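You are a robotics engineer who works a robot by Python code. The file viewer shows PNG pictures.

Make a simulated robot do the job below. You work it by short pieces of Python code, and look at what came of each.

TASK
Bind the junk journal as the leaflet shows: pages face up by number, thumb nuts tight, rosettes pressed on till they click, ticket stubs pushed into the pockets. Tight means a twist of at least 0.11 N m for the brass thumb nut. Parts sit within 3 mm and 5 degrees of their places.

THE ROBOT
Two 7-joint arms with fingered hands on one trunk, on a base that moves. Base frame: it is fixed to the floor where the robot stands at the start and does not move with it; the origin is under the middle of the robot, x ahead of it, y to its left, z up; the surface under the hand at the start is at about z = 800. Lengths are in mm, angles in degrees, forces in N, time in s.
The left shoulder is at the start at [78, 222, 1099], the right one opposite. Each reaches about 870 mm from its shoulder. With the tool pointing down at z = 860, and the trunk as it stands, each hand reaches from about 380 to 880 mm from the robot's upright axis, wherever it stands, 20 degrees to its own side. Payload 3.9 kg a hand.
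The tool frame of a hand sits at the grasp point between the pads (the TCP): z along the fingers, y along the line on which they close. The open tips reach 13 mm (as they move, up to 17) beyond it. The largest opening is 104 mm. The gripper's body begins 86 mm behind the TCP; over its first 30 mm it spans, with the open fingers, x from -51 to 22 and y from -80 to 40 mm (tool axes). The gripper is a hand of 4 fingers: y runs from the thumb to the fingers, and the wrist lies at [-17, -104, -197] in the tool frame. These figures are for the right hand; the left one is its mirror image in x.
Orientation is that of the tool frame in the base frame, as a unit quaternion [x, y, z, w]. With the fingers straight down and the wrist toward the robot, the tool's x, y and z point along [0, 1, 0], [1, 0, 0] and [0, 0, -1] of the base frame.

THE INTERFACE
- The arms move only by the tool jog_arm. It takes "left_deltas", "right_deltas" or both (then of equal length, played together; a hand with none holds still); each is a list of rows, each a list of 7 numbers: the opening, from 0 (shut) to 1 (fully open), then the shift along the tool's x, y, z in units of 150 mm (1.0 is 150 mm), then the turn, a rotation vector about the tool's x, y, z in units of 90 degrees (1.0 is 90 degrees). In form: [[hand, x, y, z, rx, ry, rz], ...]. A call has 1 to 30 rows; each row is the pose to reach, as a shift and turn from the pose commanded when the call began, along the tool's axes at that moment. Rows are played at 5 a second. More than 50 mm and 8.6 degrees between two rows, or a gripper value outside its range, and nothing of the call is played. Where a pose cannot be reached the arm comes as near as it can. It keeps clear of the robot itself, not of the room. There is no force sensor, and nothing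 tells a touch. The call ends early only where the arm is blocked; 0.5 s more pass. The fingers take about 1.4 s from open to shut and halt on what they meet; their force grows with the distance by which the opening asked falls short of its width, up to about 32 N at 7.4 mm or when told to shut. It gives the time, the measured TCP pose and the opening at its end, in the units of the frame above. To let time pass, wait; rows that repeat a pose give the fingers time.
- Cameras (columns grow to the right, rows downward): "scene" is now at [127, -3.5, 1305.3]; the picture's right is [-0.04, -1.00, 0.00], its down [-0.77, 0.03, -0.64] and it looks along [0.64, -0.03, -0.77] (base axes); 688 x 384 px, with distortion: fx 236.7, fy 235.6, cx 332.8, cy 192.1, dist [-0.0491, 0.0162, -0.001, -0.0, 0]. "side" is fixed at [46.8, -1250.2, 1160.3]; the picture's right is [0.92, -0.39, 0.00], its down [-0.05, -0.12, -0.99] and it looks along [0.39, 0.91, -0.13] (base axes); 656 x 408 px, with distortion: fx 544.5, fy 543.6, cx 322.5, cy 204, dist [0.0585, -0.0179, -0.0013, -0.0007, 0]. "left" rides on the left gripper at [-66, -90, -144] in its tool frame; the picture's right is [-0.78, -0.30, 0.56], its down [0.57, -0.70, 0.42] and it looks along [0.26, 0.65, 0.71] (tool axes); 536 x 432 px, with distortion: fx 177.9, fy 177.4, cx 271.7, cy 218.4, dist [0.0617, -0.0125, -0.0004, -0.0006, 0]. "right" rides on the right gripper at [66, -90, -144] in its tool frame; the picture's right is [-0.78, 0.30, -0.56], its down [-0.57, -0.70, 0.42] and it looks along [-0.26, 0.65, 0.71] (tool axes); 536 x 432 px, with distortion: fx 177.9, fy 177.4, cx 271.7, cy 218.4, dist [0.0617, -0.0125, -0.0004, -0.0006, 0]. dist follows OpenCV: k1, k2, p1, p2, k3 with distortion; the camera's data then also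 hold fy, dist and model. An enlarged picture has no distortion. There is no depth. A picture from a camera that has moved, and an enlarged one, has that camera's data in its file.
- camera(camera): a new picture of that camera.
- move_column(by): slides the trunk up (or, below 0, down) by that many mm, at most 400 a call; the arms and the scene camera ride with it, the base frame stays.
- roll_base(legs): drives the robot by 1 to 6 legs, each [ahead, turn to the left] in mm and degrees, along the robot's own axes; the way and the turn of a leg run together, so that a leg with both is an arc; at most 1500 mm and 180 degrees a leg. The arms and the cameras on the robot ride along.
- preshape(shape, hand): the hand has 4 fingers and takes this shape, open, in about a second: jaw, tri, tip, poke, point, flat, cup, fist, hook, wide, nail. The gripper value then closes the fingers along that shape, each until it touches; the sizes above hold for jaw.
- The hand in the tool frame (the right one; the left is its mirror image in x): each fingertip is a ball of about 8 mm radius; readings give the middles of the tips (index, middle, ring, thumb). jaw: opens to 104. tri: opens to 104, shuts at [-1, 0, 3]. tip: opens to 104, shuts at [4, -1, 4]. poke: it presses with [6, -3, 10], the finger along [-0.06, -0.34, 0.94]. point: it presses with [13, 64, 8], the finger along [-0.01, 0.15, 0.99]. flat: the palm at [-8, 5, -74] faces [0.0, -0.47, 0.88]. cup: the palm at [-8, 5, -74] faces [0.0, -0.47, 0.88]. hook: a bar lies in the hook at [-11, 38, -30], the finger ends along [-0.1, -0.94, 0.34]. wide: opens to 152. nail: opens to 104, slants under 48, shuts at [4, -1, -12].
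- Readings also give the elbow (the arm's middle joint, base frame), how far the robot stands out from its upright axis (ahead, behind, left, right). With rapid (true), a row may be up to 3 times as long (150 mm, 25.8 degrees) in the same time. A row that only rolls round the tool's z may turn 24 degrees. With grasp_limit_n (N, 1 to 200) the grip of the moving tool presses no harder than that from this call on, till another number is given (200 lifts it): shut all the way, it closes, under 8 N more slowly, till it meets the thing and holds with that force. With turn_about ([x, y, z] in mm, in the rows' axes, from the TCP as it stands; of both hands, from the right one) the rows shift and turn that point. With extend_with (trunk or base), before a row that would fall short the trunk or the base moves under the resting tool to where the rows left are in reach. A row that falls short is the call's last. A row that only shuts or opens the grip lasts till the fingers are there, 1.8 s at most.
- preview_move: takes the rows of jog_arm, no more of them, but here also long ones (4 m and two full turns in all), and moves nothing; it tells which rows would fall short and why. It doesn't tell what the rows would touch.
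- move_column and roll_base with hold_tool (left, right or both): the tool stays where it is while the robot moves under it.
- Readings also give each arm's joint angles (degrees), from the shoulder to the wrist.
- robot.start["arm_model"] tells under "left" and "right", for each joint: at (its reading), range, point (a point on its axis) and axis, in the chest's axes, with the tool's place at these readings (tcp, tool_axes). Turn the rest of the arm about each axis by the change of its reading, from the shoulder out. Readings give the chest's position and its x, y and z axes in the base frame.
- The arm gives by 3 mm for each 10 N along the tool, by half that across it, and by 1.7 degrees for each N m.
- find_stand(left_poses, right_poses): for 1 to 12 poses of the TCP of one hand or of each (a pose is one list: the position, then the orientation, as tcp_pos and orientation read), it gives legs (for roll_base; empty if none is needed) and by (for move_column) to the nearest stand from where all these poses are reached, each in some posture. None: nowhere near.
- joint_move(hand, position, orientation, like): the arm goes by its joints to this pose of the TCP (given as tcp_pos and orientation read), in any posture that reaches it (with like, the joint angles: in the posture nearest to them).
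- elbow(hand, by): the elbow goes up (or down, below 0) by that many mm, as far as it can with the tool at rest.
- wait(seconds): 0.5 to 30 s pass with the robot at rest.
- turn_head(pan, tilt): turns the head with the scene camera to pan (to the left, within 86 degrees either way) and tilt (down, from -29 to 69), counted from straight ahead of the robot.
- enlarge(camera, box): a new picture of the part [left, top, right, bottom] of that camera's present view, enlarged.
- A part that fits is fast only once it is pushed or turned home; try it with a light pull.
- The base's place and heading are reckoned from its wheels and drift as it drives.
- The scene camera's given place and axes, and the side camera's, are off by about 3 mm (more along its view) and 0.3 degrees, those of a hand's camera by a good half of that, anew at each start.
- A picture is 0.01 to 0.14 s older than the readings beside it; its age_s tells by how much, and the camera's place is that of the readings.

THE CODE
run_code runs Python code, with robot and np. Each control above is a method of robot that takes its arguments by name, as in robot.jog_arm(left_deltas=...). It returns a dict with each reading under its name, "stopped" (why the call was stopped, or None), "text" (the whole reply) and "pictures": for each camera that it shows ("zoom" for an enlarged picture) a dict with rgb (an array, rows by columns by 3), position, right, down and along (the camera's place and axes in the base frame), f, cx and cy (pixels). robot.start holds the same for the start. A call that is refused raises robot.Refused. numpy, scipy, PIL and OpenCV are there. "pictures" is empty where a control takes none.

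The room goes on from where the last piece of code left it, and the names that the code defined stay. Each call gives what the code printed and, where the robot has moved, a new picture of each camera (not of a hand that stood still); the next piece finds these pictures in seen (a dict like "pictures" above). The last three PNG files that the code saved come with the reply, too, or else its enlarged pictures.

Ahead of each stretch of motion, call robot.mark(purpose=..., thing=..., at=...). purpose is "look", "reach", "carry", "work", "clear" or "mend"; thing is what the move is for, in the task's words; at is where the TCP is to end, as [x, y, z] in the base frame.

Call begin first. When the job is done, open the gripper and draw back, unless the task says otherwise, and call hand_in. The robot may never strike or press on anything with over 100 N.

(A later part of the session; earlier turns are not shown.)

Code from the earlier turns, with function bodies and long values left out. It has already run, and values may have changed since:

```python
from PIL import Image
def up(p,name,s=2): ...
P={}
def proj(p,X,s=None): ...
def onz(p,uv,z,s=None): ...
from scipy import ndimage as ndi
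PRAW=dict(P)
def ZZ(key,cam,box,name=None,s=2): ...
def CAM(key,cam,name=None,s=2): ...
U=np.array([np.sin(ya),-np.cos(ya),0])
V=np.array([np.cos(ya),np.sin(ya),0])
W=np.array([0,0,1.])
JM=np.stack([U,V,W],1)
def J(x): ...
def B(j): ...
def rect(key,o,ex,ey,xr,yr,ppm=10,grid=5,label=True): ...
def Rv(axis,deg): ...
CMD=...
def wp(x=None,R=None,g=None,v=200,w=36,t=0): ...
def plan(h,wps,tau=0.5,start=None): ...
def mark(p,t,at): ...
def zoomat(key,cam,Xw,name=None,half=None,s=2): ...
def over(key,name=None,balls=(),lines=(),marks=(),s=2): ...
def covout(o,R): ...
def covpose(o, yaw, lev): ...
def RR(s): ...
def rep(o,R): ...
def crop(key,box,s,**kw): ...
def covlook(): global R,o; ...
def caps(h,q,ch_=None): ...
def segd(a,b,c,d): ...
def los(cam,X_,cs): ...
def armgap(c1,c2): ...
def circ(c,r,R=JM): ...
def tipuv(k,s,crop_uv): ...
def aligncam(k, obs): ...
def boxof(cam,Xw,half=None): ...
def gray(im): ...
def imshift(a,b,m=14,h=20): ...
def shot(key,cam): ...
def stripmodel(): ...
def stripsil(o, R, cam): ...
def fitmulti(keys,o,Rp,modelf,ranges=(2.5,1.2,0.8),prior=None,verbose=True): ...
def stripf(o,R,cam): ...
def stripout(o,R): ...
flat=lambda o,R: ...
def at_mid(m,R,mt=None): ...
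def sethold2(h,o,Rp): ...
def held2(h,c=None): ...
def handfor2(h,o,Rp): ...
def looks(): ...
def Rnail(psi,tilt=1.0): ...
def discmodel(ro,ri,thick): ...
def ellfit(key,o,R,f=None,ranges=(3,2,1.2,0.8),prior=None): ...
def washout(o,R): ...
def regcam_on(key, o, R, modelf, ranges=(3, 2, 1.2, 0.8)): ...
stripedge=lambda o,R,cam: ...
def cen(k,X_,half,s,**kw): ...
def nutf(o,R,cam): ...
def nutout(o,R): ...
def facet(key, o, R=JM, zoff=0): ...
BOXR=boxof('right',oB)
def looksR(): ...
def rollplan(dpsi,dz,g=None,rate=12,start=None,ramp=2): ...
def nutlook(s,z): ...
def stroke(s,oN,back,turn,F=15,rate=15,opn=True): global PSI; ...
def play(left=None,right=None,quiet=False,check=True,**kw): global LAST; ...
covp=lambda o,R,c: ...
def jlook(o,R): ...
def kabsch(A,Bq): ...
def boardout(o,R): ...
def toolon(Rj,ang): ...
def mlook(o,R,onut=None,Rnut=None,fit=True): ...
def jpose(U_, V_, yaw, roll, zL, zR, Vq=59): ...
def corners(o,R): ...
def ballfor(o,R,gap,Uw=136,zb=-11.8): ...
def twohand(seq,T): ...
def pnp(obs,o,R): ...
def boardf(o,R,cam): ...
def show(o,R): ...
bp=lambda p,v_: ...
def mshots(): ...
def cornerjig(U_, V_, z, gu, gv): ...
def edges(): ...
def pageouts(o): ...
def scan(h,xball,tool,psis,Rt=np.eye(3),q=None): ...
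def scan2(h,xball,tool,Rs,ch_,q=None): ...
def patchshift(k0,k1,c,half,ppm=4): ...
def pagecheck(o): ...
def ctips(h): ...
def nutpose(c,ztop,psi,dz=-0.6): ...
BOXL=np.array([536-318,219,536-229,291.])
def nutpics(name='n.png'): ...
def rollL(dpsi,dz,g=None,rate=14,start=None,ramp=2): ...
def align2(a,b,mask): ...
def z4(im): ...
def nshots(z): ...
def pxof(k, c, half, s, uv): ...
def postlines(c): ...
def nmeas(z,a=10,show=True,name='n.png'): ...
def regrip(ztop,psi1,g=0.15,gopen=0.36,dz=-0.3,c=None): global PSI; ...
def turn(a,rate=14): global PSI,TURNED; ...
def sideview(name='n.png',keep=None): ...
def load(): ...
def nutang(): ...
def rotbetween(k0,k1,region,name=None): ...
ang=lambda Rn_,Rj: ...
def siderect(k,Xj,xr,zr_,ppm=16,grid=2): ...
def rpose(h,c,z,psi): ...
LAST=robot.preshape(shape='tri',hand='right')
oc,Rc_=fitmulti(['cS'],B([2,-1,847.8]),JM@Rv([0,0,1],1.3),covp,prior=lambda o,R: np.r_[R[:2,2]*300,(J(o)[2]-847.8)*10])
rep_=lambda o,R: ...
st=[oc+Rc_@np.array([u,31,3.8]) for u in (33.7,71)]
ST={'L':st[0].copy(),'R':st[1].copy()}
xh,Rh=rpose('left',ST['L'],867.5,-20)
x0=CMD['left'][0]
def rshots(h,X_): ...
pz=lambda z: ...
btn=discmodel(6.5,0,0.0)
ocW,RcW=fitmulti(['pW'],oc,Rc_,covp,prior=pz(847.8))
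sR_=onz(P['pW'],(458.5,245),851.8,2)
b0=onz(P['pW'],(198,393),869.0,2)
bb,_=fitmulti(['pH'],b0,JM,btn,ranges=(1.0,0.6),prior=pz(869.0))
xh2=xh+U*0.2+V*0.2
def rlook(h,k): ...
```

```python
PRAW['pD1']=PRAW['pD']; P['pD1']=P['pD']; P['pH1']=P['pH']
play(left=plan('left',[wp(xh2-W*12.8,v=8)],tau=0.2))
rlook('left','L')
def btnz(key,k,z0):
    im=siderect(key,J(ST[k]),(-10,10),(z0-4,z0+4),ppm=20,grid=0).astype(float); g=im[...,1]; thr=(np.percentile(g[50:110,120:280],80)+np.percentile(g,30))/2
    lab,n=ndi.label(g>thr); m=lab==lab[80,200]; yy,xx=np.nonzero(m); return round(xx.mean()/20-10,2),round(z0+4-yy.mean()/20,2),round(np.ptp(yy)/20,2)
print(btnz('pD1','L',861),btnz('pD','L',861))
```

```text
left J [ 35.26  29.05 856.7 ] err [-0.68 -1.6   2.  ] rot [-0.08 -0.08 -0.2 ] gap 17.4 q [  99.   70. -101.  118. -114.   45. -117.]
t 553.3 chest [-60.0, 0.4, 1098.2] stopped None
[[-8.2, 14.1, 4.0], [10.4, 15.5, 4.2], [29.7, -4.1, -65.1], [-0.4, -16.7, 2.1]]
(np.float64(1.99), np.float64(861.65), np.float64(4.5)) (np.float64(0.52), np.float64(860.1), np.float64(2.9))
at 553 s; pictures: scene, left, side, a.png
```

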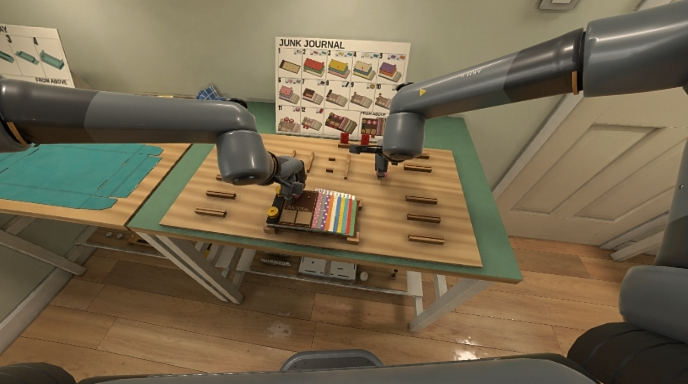

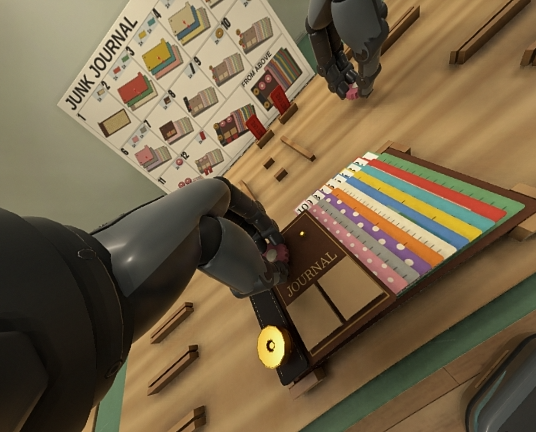

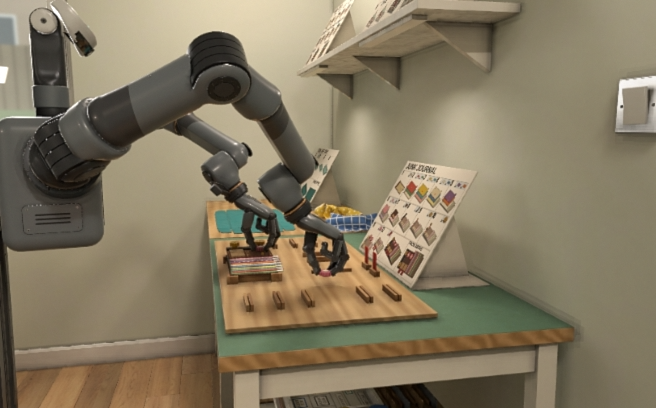

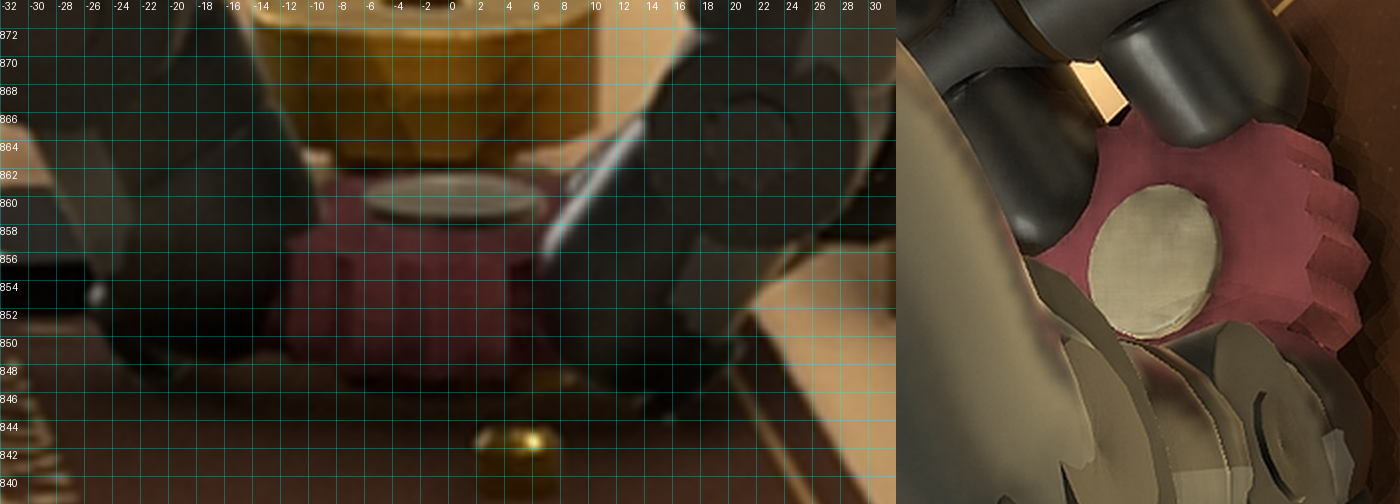

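```python
P['pD2']=P['pD']
play(left=plan('left',[wp(xh2-W*6.8,v=12)],tau=0.2))
rlook('left','L'); print(btnz('pD','L',862))
Image.fromarray(np.vstack([np.hstack([P[k]['rgb'] for k in ('pD1','pD2')]),np.hstack([P['pD']['rgb'],P['pD']['rgb']*0])])).save('b.png')
```

```text
left J [ 35.88  28.97 860.9 ] err [-0.05 -1.68  0.2 ] rot [-0.16  0.16 -0.2 ] gap 15.7 q [  99.   70. -101.  118. -114.   45. -118.]
t 556.5 chest [-59.6, -0.5, 1098.2] stopped None
[[-8.2, 14.1, 4.0], [10.4, 15.5, 4.2], [30.3, -6.6, -61.2], [-0.5, -17.8, 2.4]]
(np.float64(-0.74), np.float64(861.7), np.float64(7.95))
at 556 s; pictures: scene, right, side, a.png, b.png
```

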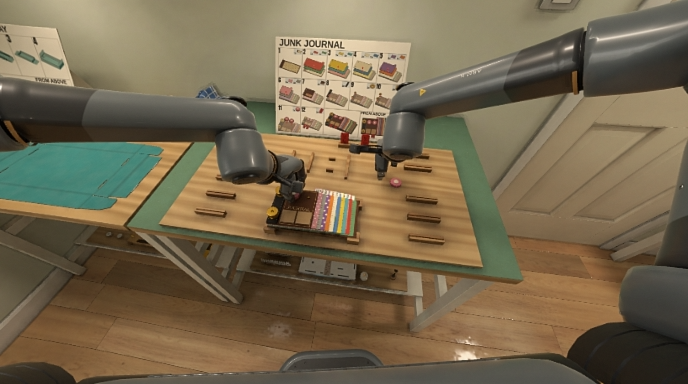

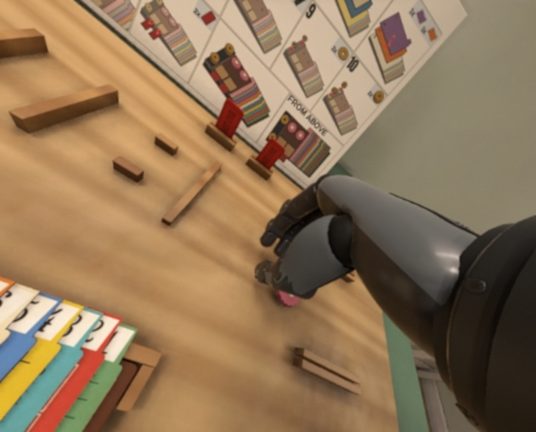

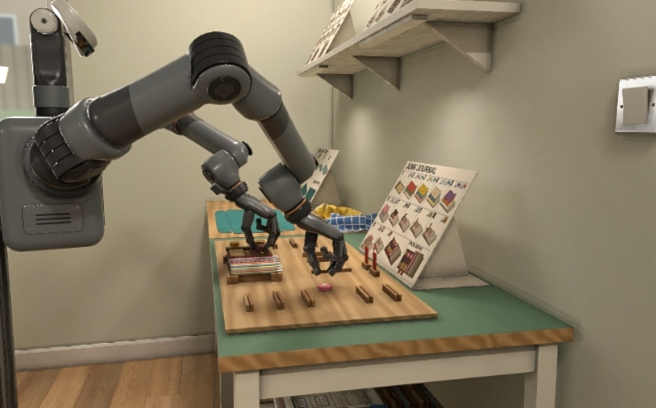

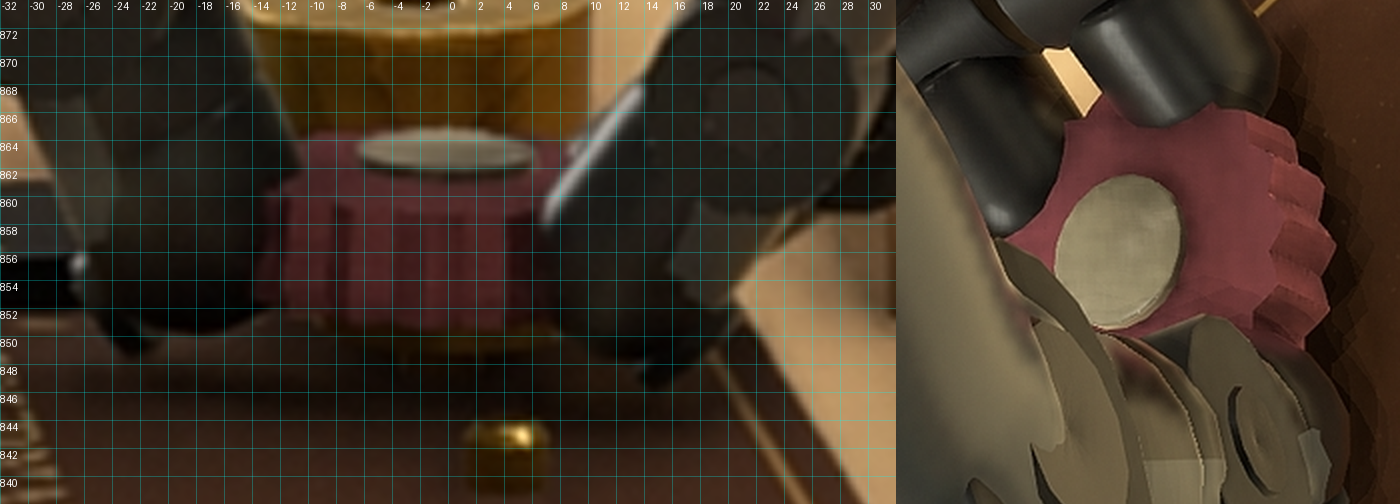

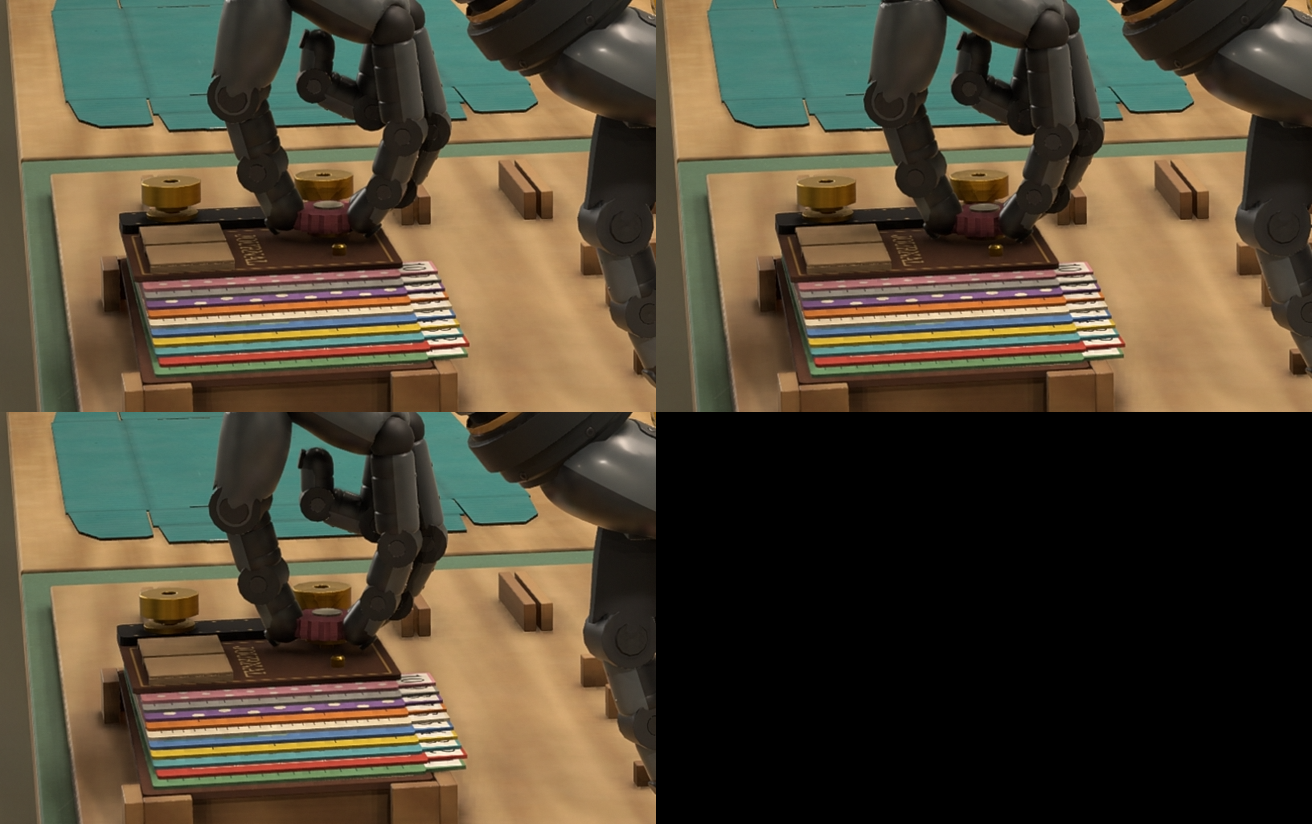

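```python
mark('work','left rosette',xh2-W*10.2)
play(left=plan('left',[wp(xh2-W*2.6,v=20),wp(xh2-W*2.6,t=0.15),wp(xh2-W*10.2,v=12)],tau=0.2),quiet=True)
rlook('left','L'); a0=np.array(Image.open('a.png'))
play(left=[(xh2-W*10.2,Rh,0.36)])
rlook('left','L'); Image.fromarray(np.vstack([a0,np.array(Image.open('a.png'))])).save('a.png')
X_=B([290,150,820]); zoomat('qS','scene',X_); zoomat('qD','side',X_); zoomat('qL','left',X_)
Image.fromarray(np.hstack([cen(k,X_,250,2) for k in ('qS','qD','qL')])).save('b.png')
```

```text
[[-7.7, 15.3, 4.5], [10.4, 15.5, 4.2], [30.6, -6.4, -56.3], [-0.1, -18.7, 2.4]]
left J [ 35.46  29.6  859.4 ] err [-0.47 -1.05  2.1 ] rot [-0.41  0.08 -0.11] gap 37.2 q [  99.   69. -101.  118. -114.   45. -118.]
t 560.5 chest [-60.0, -0.6, 1098.2] stopped None
[[-9.1, 26.6, 3.6], [11.1, 27.0, 3.3], [30.2, -6.6, -53.7], [0.4, -28.5, 2.8]]
at 563 s; pictures: scene, left, side, a.png, b.png
```

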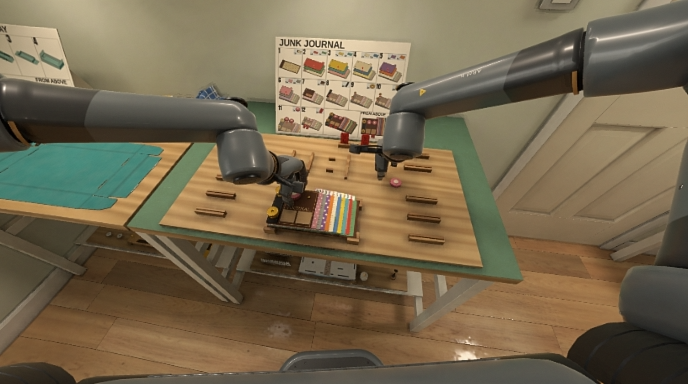

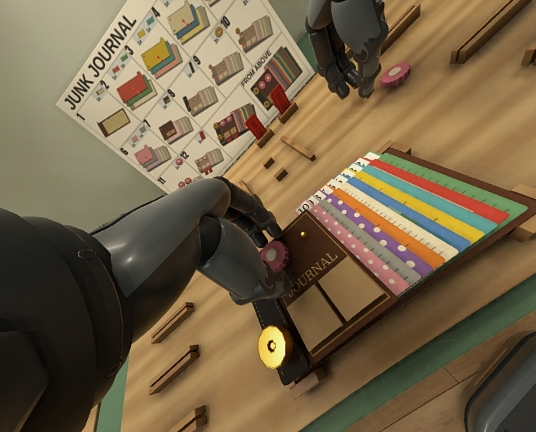

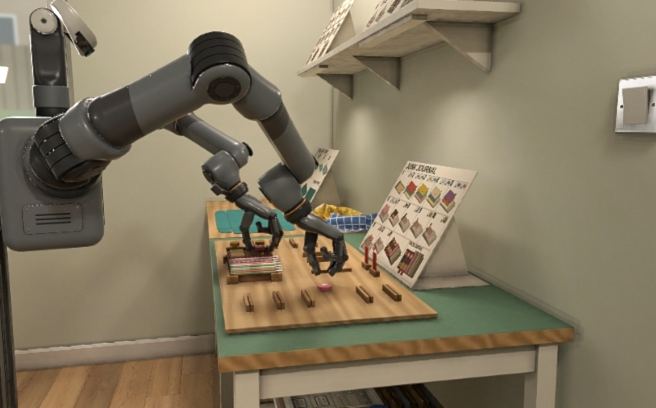

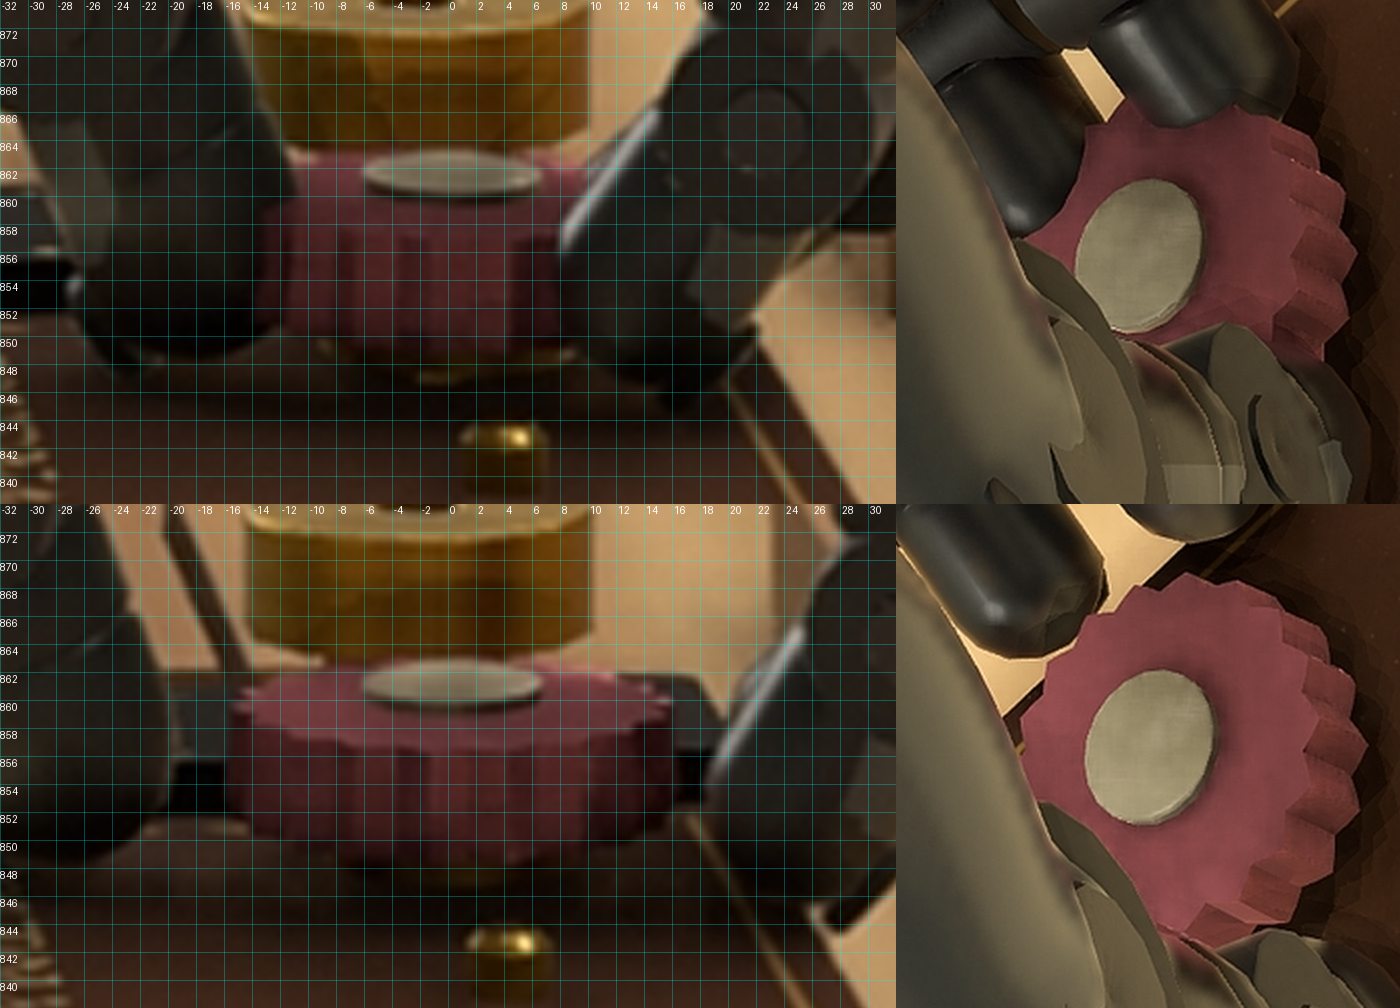

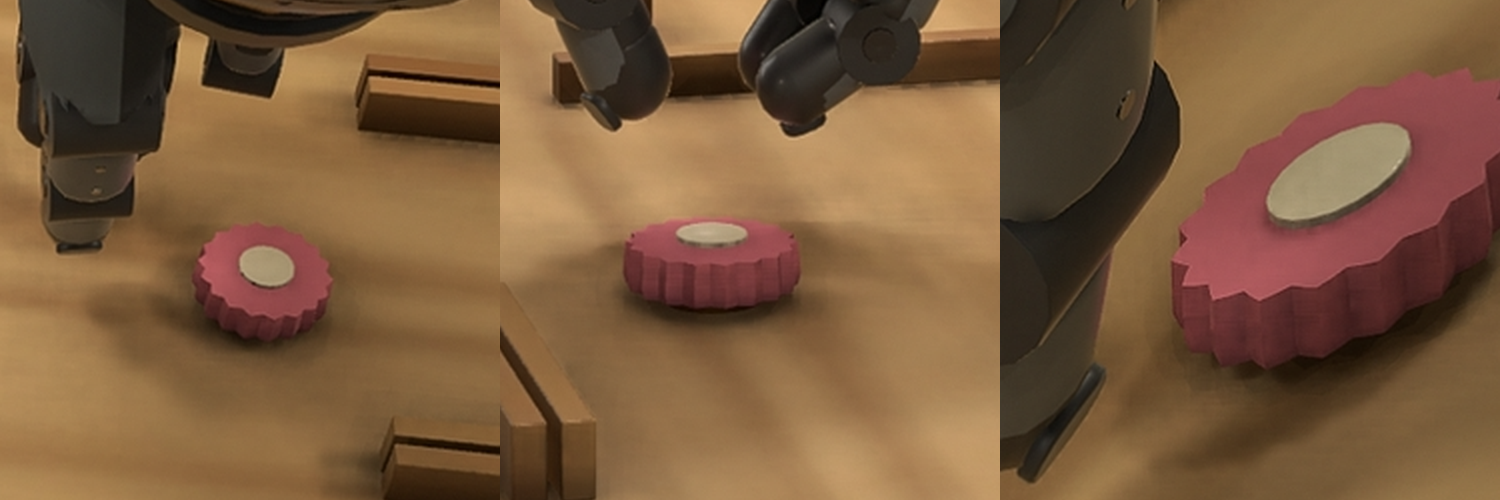

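```python
cL=B([33.5,30.6,0]); 
xp=np.array([cL[0],cL[1],875.0])-Rh@np.array([1.5,1.5,0]); print(JM.T@(xp-xh2))
mark('work','left rosette',xp-W*9)
play(left=plan('left',[wp(xp-W*1,v=50),wp(xp,g=0.02,t=0.5)],tau=0.2))
print(LAST['left_fingertips'])
def rlook2(h,k,zr_=(838,884)):
    rshots(h,ST[k]+W*8); print(LAST[h+'_fingertips'],btnz('pD',k,861))
    a=siderect('pD',J(ST[k]),(-32,32),zr_,ppm=12,grid=2); n=a.shape[0]//2
    Image.fromarray(np.hstack([a[:2*n],cen('pH',ST[k]+W*9,n,2)])).save('a.png')
rlook2('left','L'); CAM('f0','left')
```

```text
[-1.19 -1.77  7.5 ]
left J [ 34.95  27.97 876.  ] err [ 0.21 -0.9   1.  ] rot [-0.16  0.16 -0.2 ] gap 3.4 q [ 100.   71. -100.  119. -111.   46. -120.]
t 565.8 chest [-59.6, -0.5, 1098.2] stopped None
[[-6.6, 8.7, 2.5], [11.7, 7.5, 3.5], [30.2, -6.6, -53.7], [-1.2, -6.0, 2.5]]
[[-6.6, 8.7, 2.5], [11.7, 7.5, 3.5], [30.2, -6.6, -53.7], [-1.2, -6.0, 2.5]] (np.float64(0.16), np.float64(861.67), np.float64(3.9))
at 566 s; pictures: scene, left, side, a.png
```

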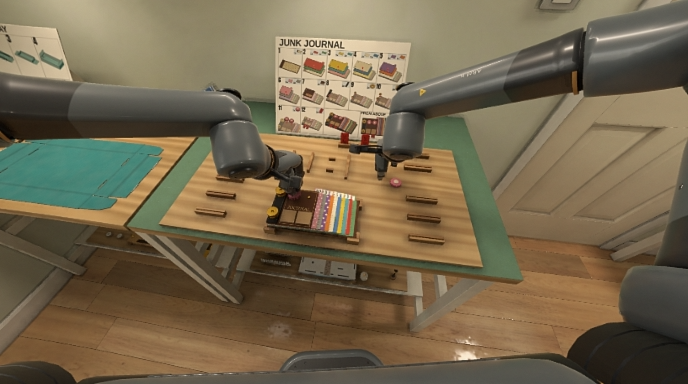

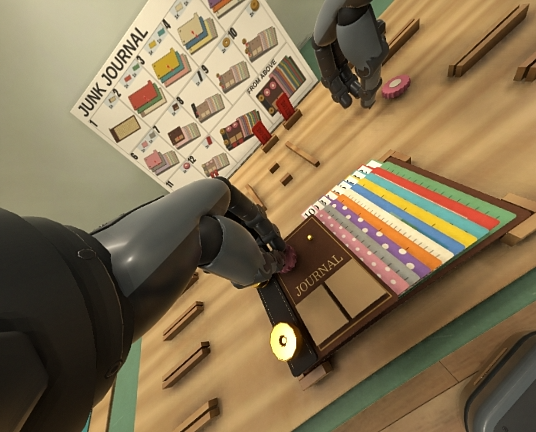

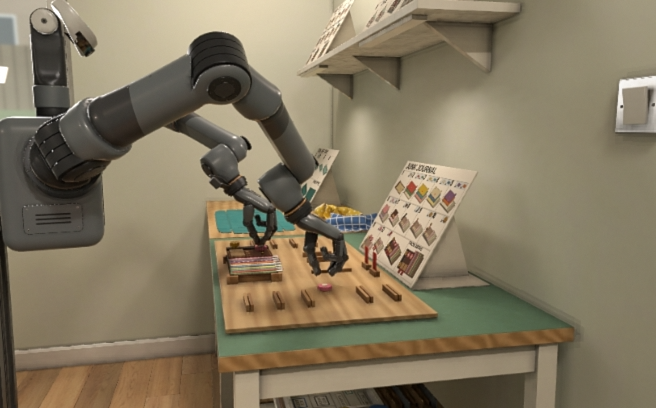

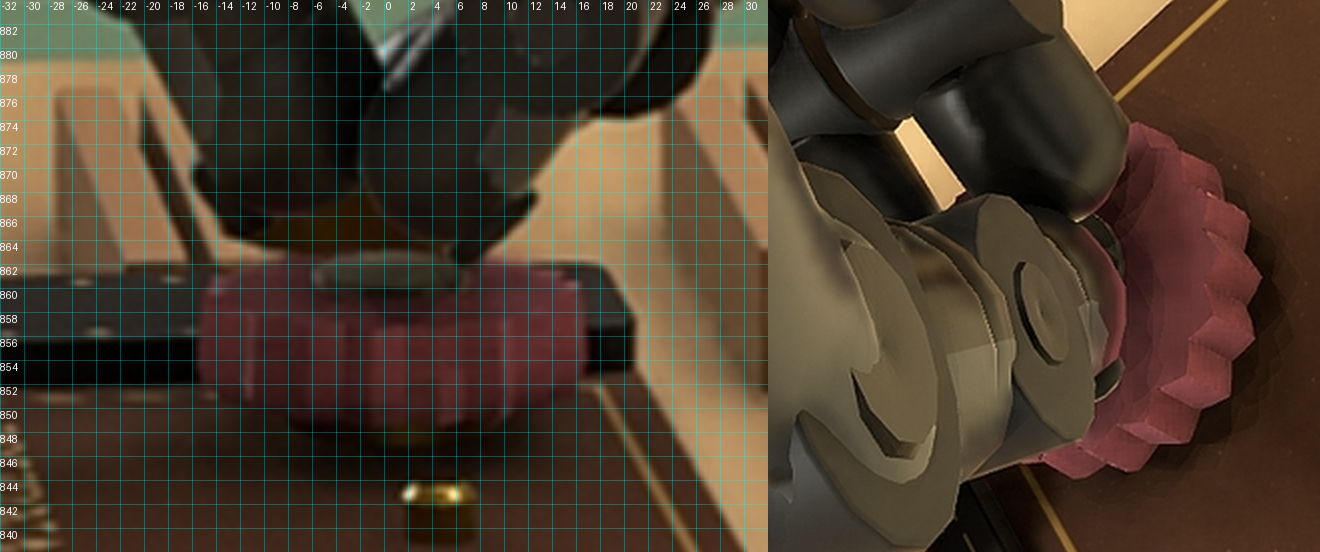

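```python
xp2=xp+V*1.6
play(left=plan('left',[wp(xp2-W*3.5,v=15),wp(xp2-W*11.5,v=9)],tau=0.3),grasp_limit_n=200)
rlook2('left','L'); CAM('f1','left')
def camshift(h,key):
    zoomat(key,h,[B([50,-55,848]),B([92,55,848]),B([92,-55,848]),B([50,55,848])]); o,R=fitmulti([key],oc,Rc_,covp,verbose=False); return o,R
```

```text
left J [ 36.33  28.75 871.4 ] err [ 1.59 -1.73  7.9 ] rot [ 0.16 -0.16 -0.11] gap 3.1 q [ 101.   71. -102.  118. -112.   45. -119.]
t 567.7 chest [-59.8, 0.6, 1097.6] stopped None
[[-7.1, 9.3, 4.0], [11.1, 8.9, 4.7], [30.2, -6.6, -53.7], [0.6, -9.6, 2.6]] (np.float64(-1.05), np.float64(859.95), np.float64(3.25))
at 568 s; pictures: scene, left, side, a.png
```

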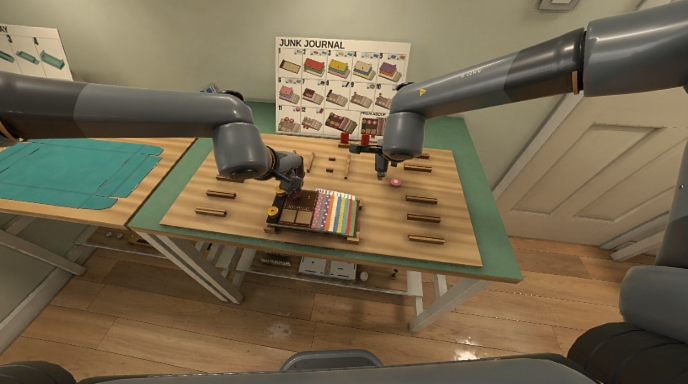

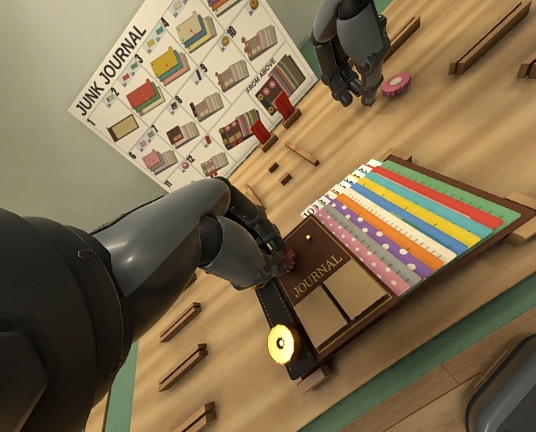

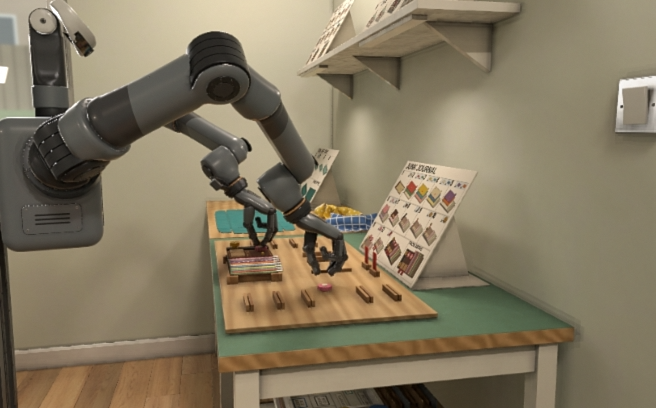

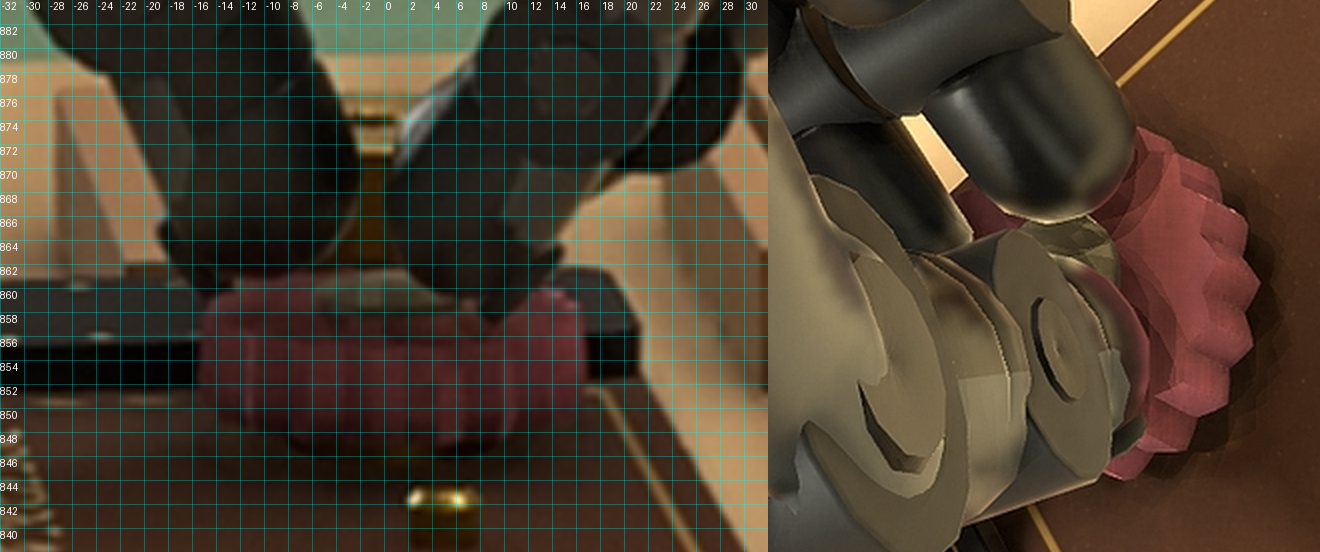

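```python
play(left=plan('left',[wp(xp2-W*0.5,v=30),wp(xp2+V*1.0,g=0.40,t=0.5)],tau=0.2))
rlook2('left','L'); 
```

```text
left J [ 33.34  30.01 875.6 ] err [-1.4  -1.47  0.6 ] rot [ 0.    0.   -0.11] gap 38.5 q [ 101.   71. -101.  118. -111.   46. -120.]
t 574.8 chest [-60.9, -0.1, 1098.4] stopped None
[[-9.1, 28.0, 4.8], [11.1, 29.5, 3.4], [30.2, -6.6, -53.7], [-0.3, -30.6, 2.7]] (np.float64(0.76), np.float64(860.39), np.float64(3.0))
at 575 s; pictures: scene, left, side, a.png
```

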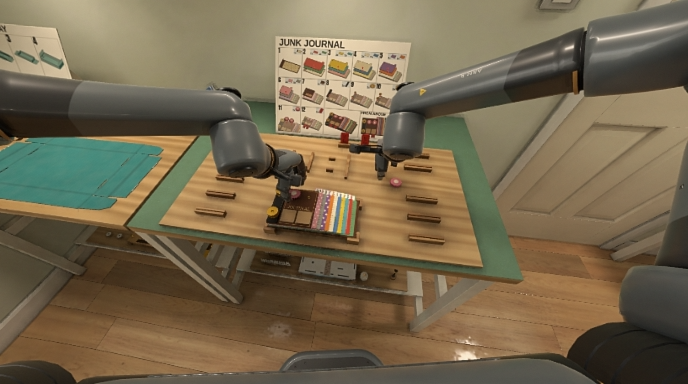

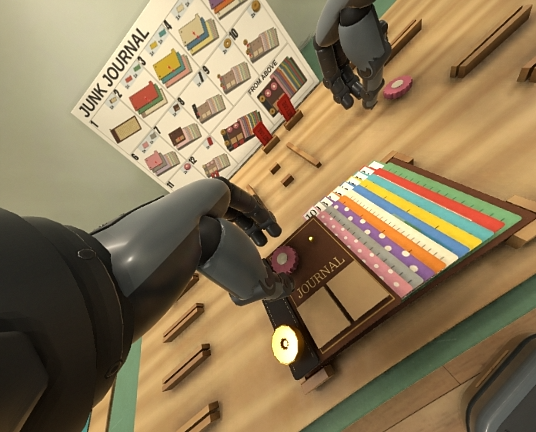

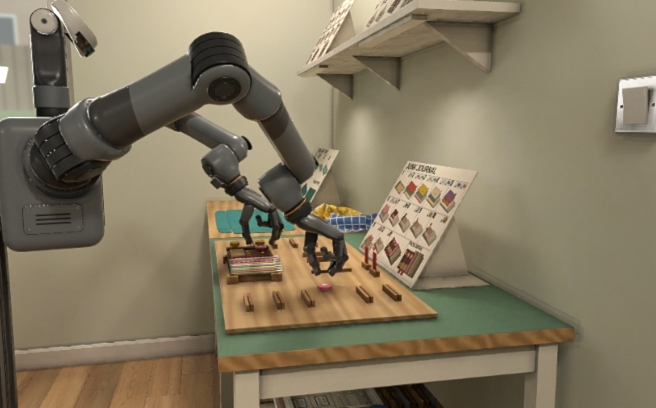

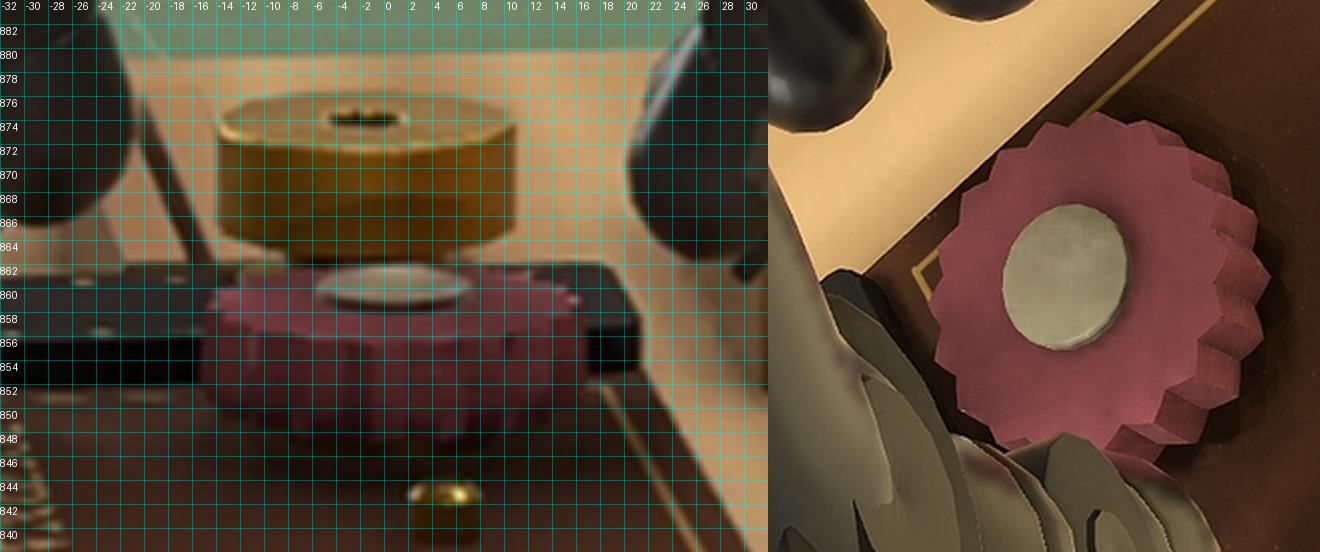

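```python
xq=xh2-W*9.3+V*0.5
mark('work','left rosette',xq)
play(left=plan('left',[wp(xq,v=40)],tau=0.25),quiet=True)
play(left=[(xq,Rh,0.17)],grasp_limit_n=4,quiet=True)
zoomat('u0','side',ST['L']+W*8)
play(left=plan('left',[wp(xq+W*2.8,v=10)],tau=0.2))
zoomat('u1','side',ST['L']+W*8); print(btnz('u0','L',861),btnz('u1','L',862),LAST['left_fingertips'])
Image.fromarray(np.vstack([siderect(k,J(ST['L']),(-60,40),(826,876),ppm=10,grid=2) for k in ('u0','u1')])).save('a.png')
```

```text
left J [ 34.8  30.9 860.1] err [-1.13 -0.25 -0.9 ] rot [ 0.   0.  -0.2] gap 21.9 q [ 100.   70. -102.  118. -114.   45. -118.]
t 577.8 chest [-60.9, -0.1, 1098.4] stopped None
(np.float64(0.49), np.float64(860.26), np.float64(3.05)) (np.float64(2.84), np.float64(861.8), np.float64(4.3)) [[-8.0, 16.4, 5.0], [10.9, 18.2, 3.0], [29.8, -6.3, -60.0], [-0.5, -17.9, 2.5]]
at 578 s; pictures: scene, left, side, a.png
```

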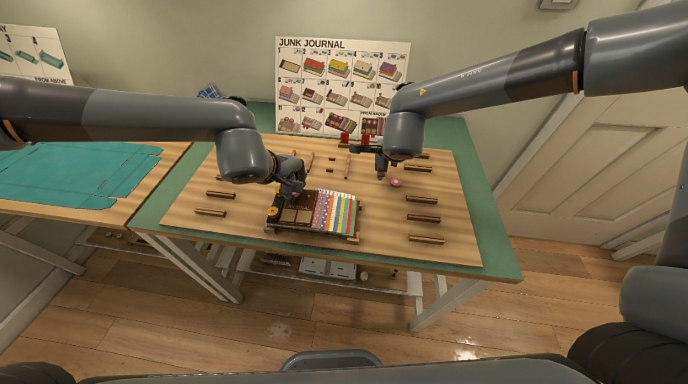

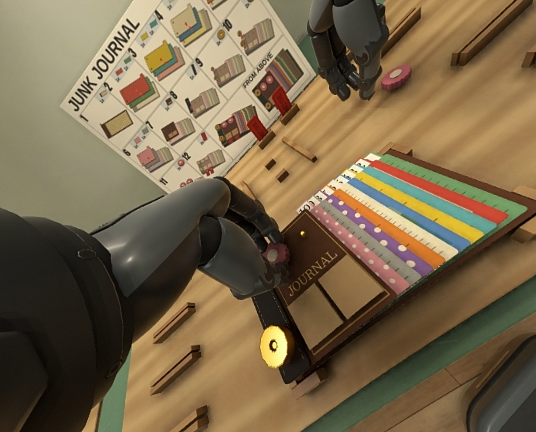

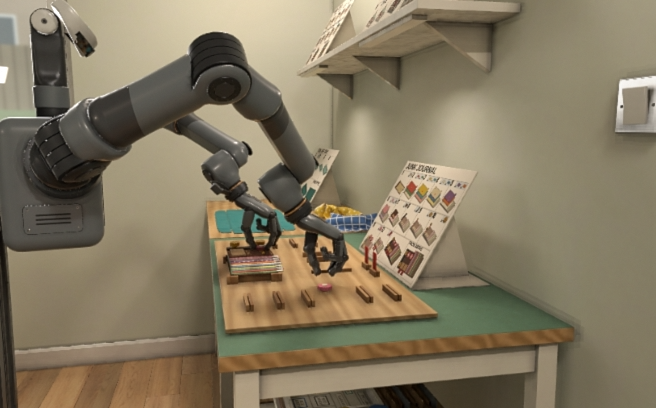

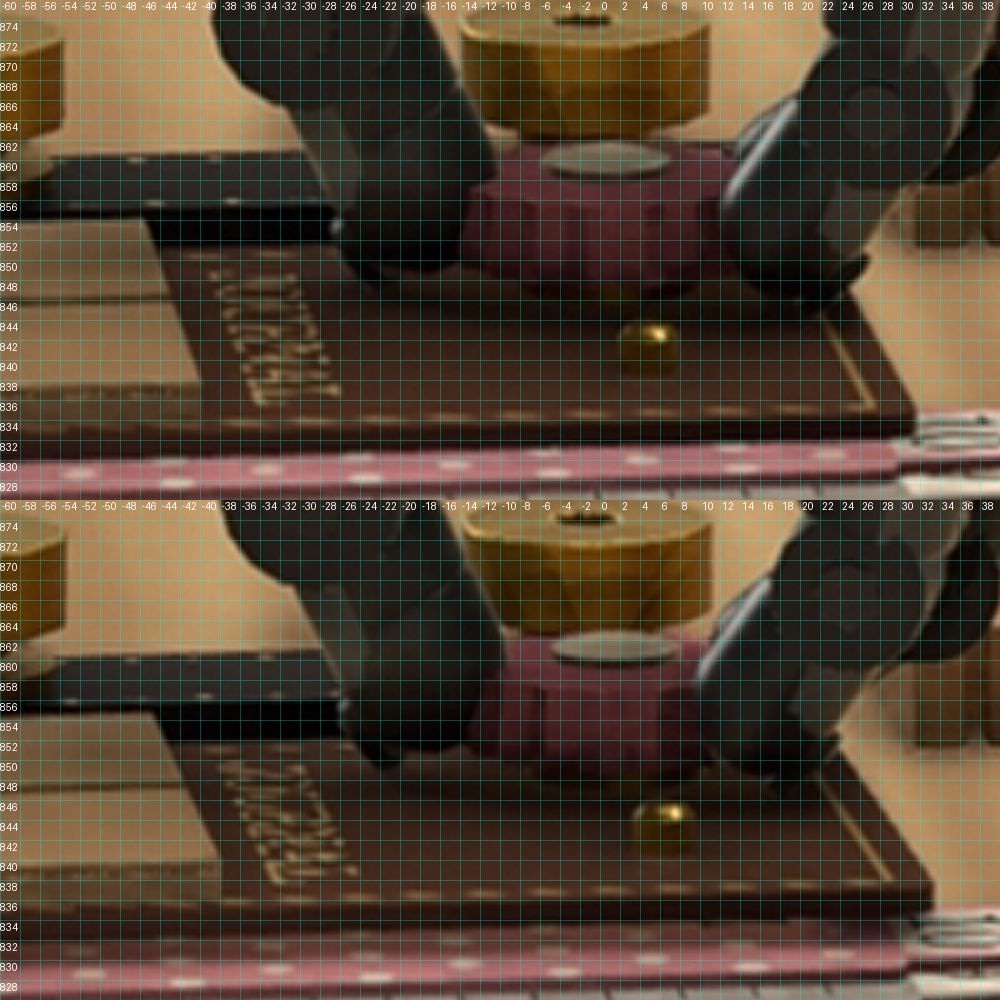

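```python
zoomat('cS','scene',[B([-14,-60,848]),B([-14,60,860]),B([95,60,848]),B([95,-60,848])])
zoomat('cL','left',[B([50,-55,848]),B([92,55,848]),B([92,-55,848]),B([20,-55,848])])
o1,R1=fitmulti(['cS','cL'],oc+W*0.3,Rc_@Rv([0,0,1],1.0)@Rv([0,1,0],-1.5),covp); rep_(o1,R1)
over('cS','a.png',lines=covout(o1,R1)[:1])
```

```text
fit [('cS', 86, 0.09), ('cL', 78, 0.2)]
[ -0.06   1.9  845.97] [ 0.09 -0.81  1.34]
at 578 s; pictures: a.png
```

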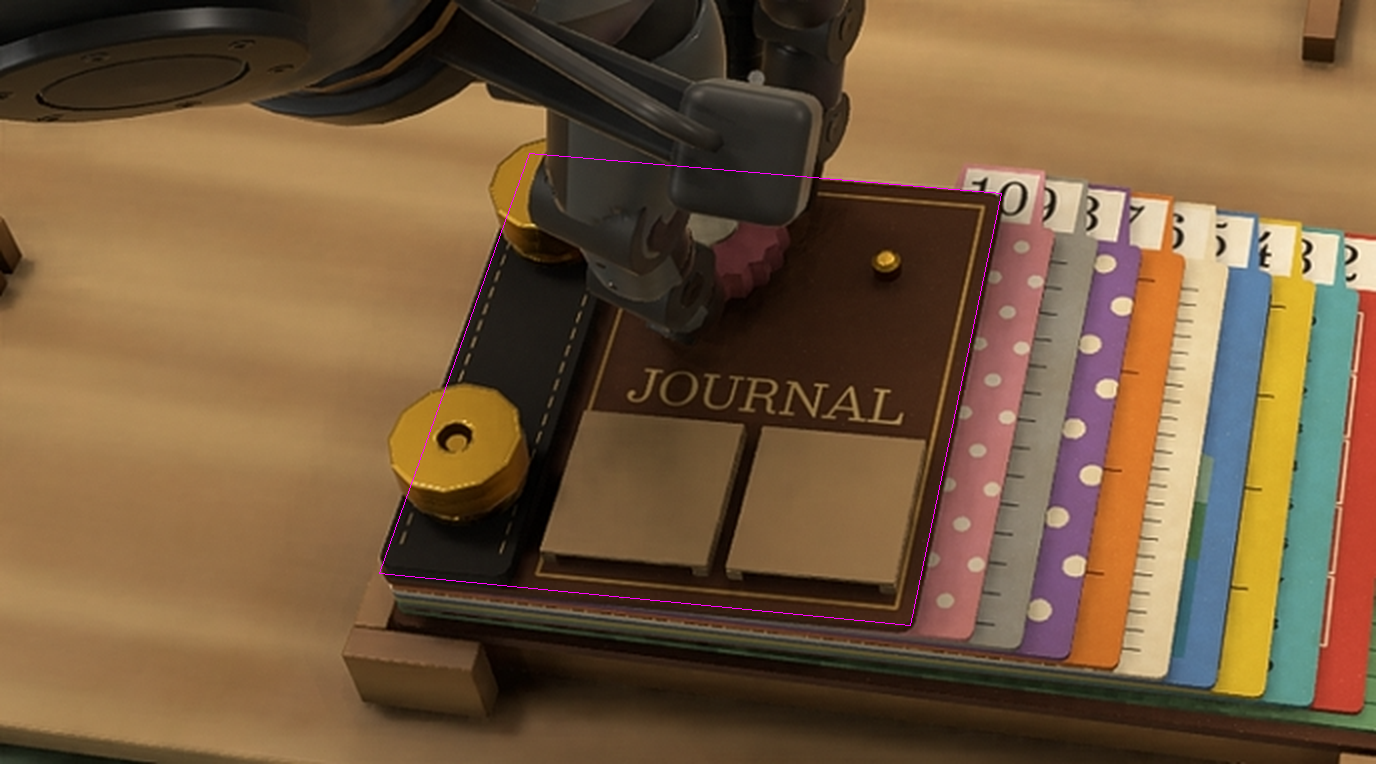

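```python
mark('clear','left rosette',xq+W*20)
xq2=xq-V*0.9+U*0.3; Rh2=Rv(W,-1.0)@Rh
play(left=plan('left',[wp(xq2+W*1.5,Rh2,v=6),wp(xq2,v=8)],tau=0.2),quiet=True)
play(left=[(xq2,Rh2,0.36)])
zoomat('cS','scene',[B([-14,-60,848]),B([-14,60,860]),B([95,60,848]),B([95,-60,848])])
zoomat('cL','left',[B([50,-55,848]),B([92,55,848]),B([92,-55,848]),B([20,-55,848])])
for k in ('cS','cL'):
    o1,R1=fitmulti([k],oc,Rc_,covp,prior=pz(847.8)); rep_(o1,R1)
zoomat('u0','side',ST['L']+W*8); print(btnz('u0','L',861))
Image.fromarray(siderect('u0',J(ST['L']),(-60,40),(826,876),ppm=10,grid=2)).save('a.png')
```

```text
left J [ 34.94  29.09 858.5 ] err [-1.29 -1.15  0.3 ] rot [ 0.    0.   -0.19] gap 38.8 q [ 100.   70. -102.  118. -114.   44. -118.]
t 580.0 chest [-60.9, -0.1, 1098.4] stopped None
 fit [('cS', 93, 0.08)]
[  0.78   0.06 847.8 ] [-0.01 -0.01  0.64]
 fit [('cL', 88, 0.06)]
[  1.64   1.01 847.8 ] [-0.   -0.    0.88]
(np.float64(0.98), np.float64(860.25), np.float64(3.05))
at 580 s; pictures: scene, left, side, a.png
```

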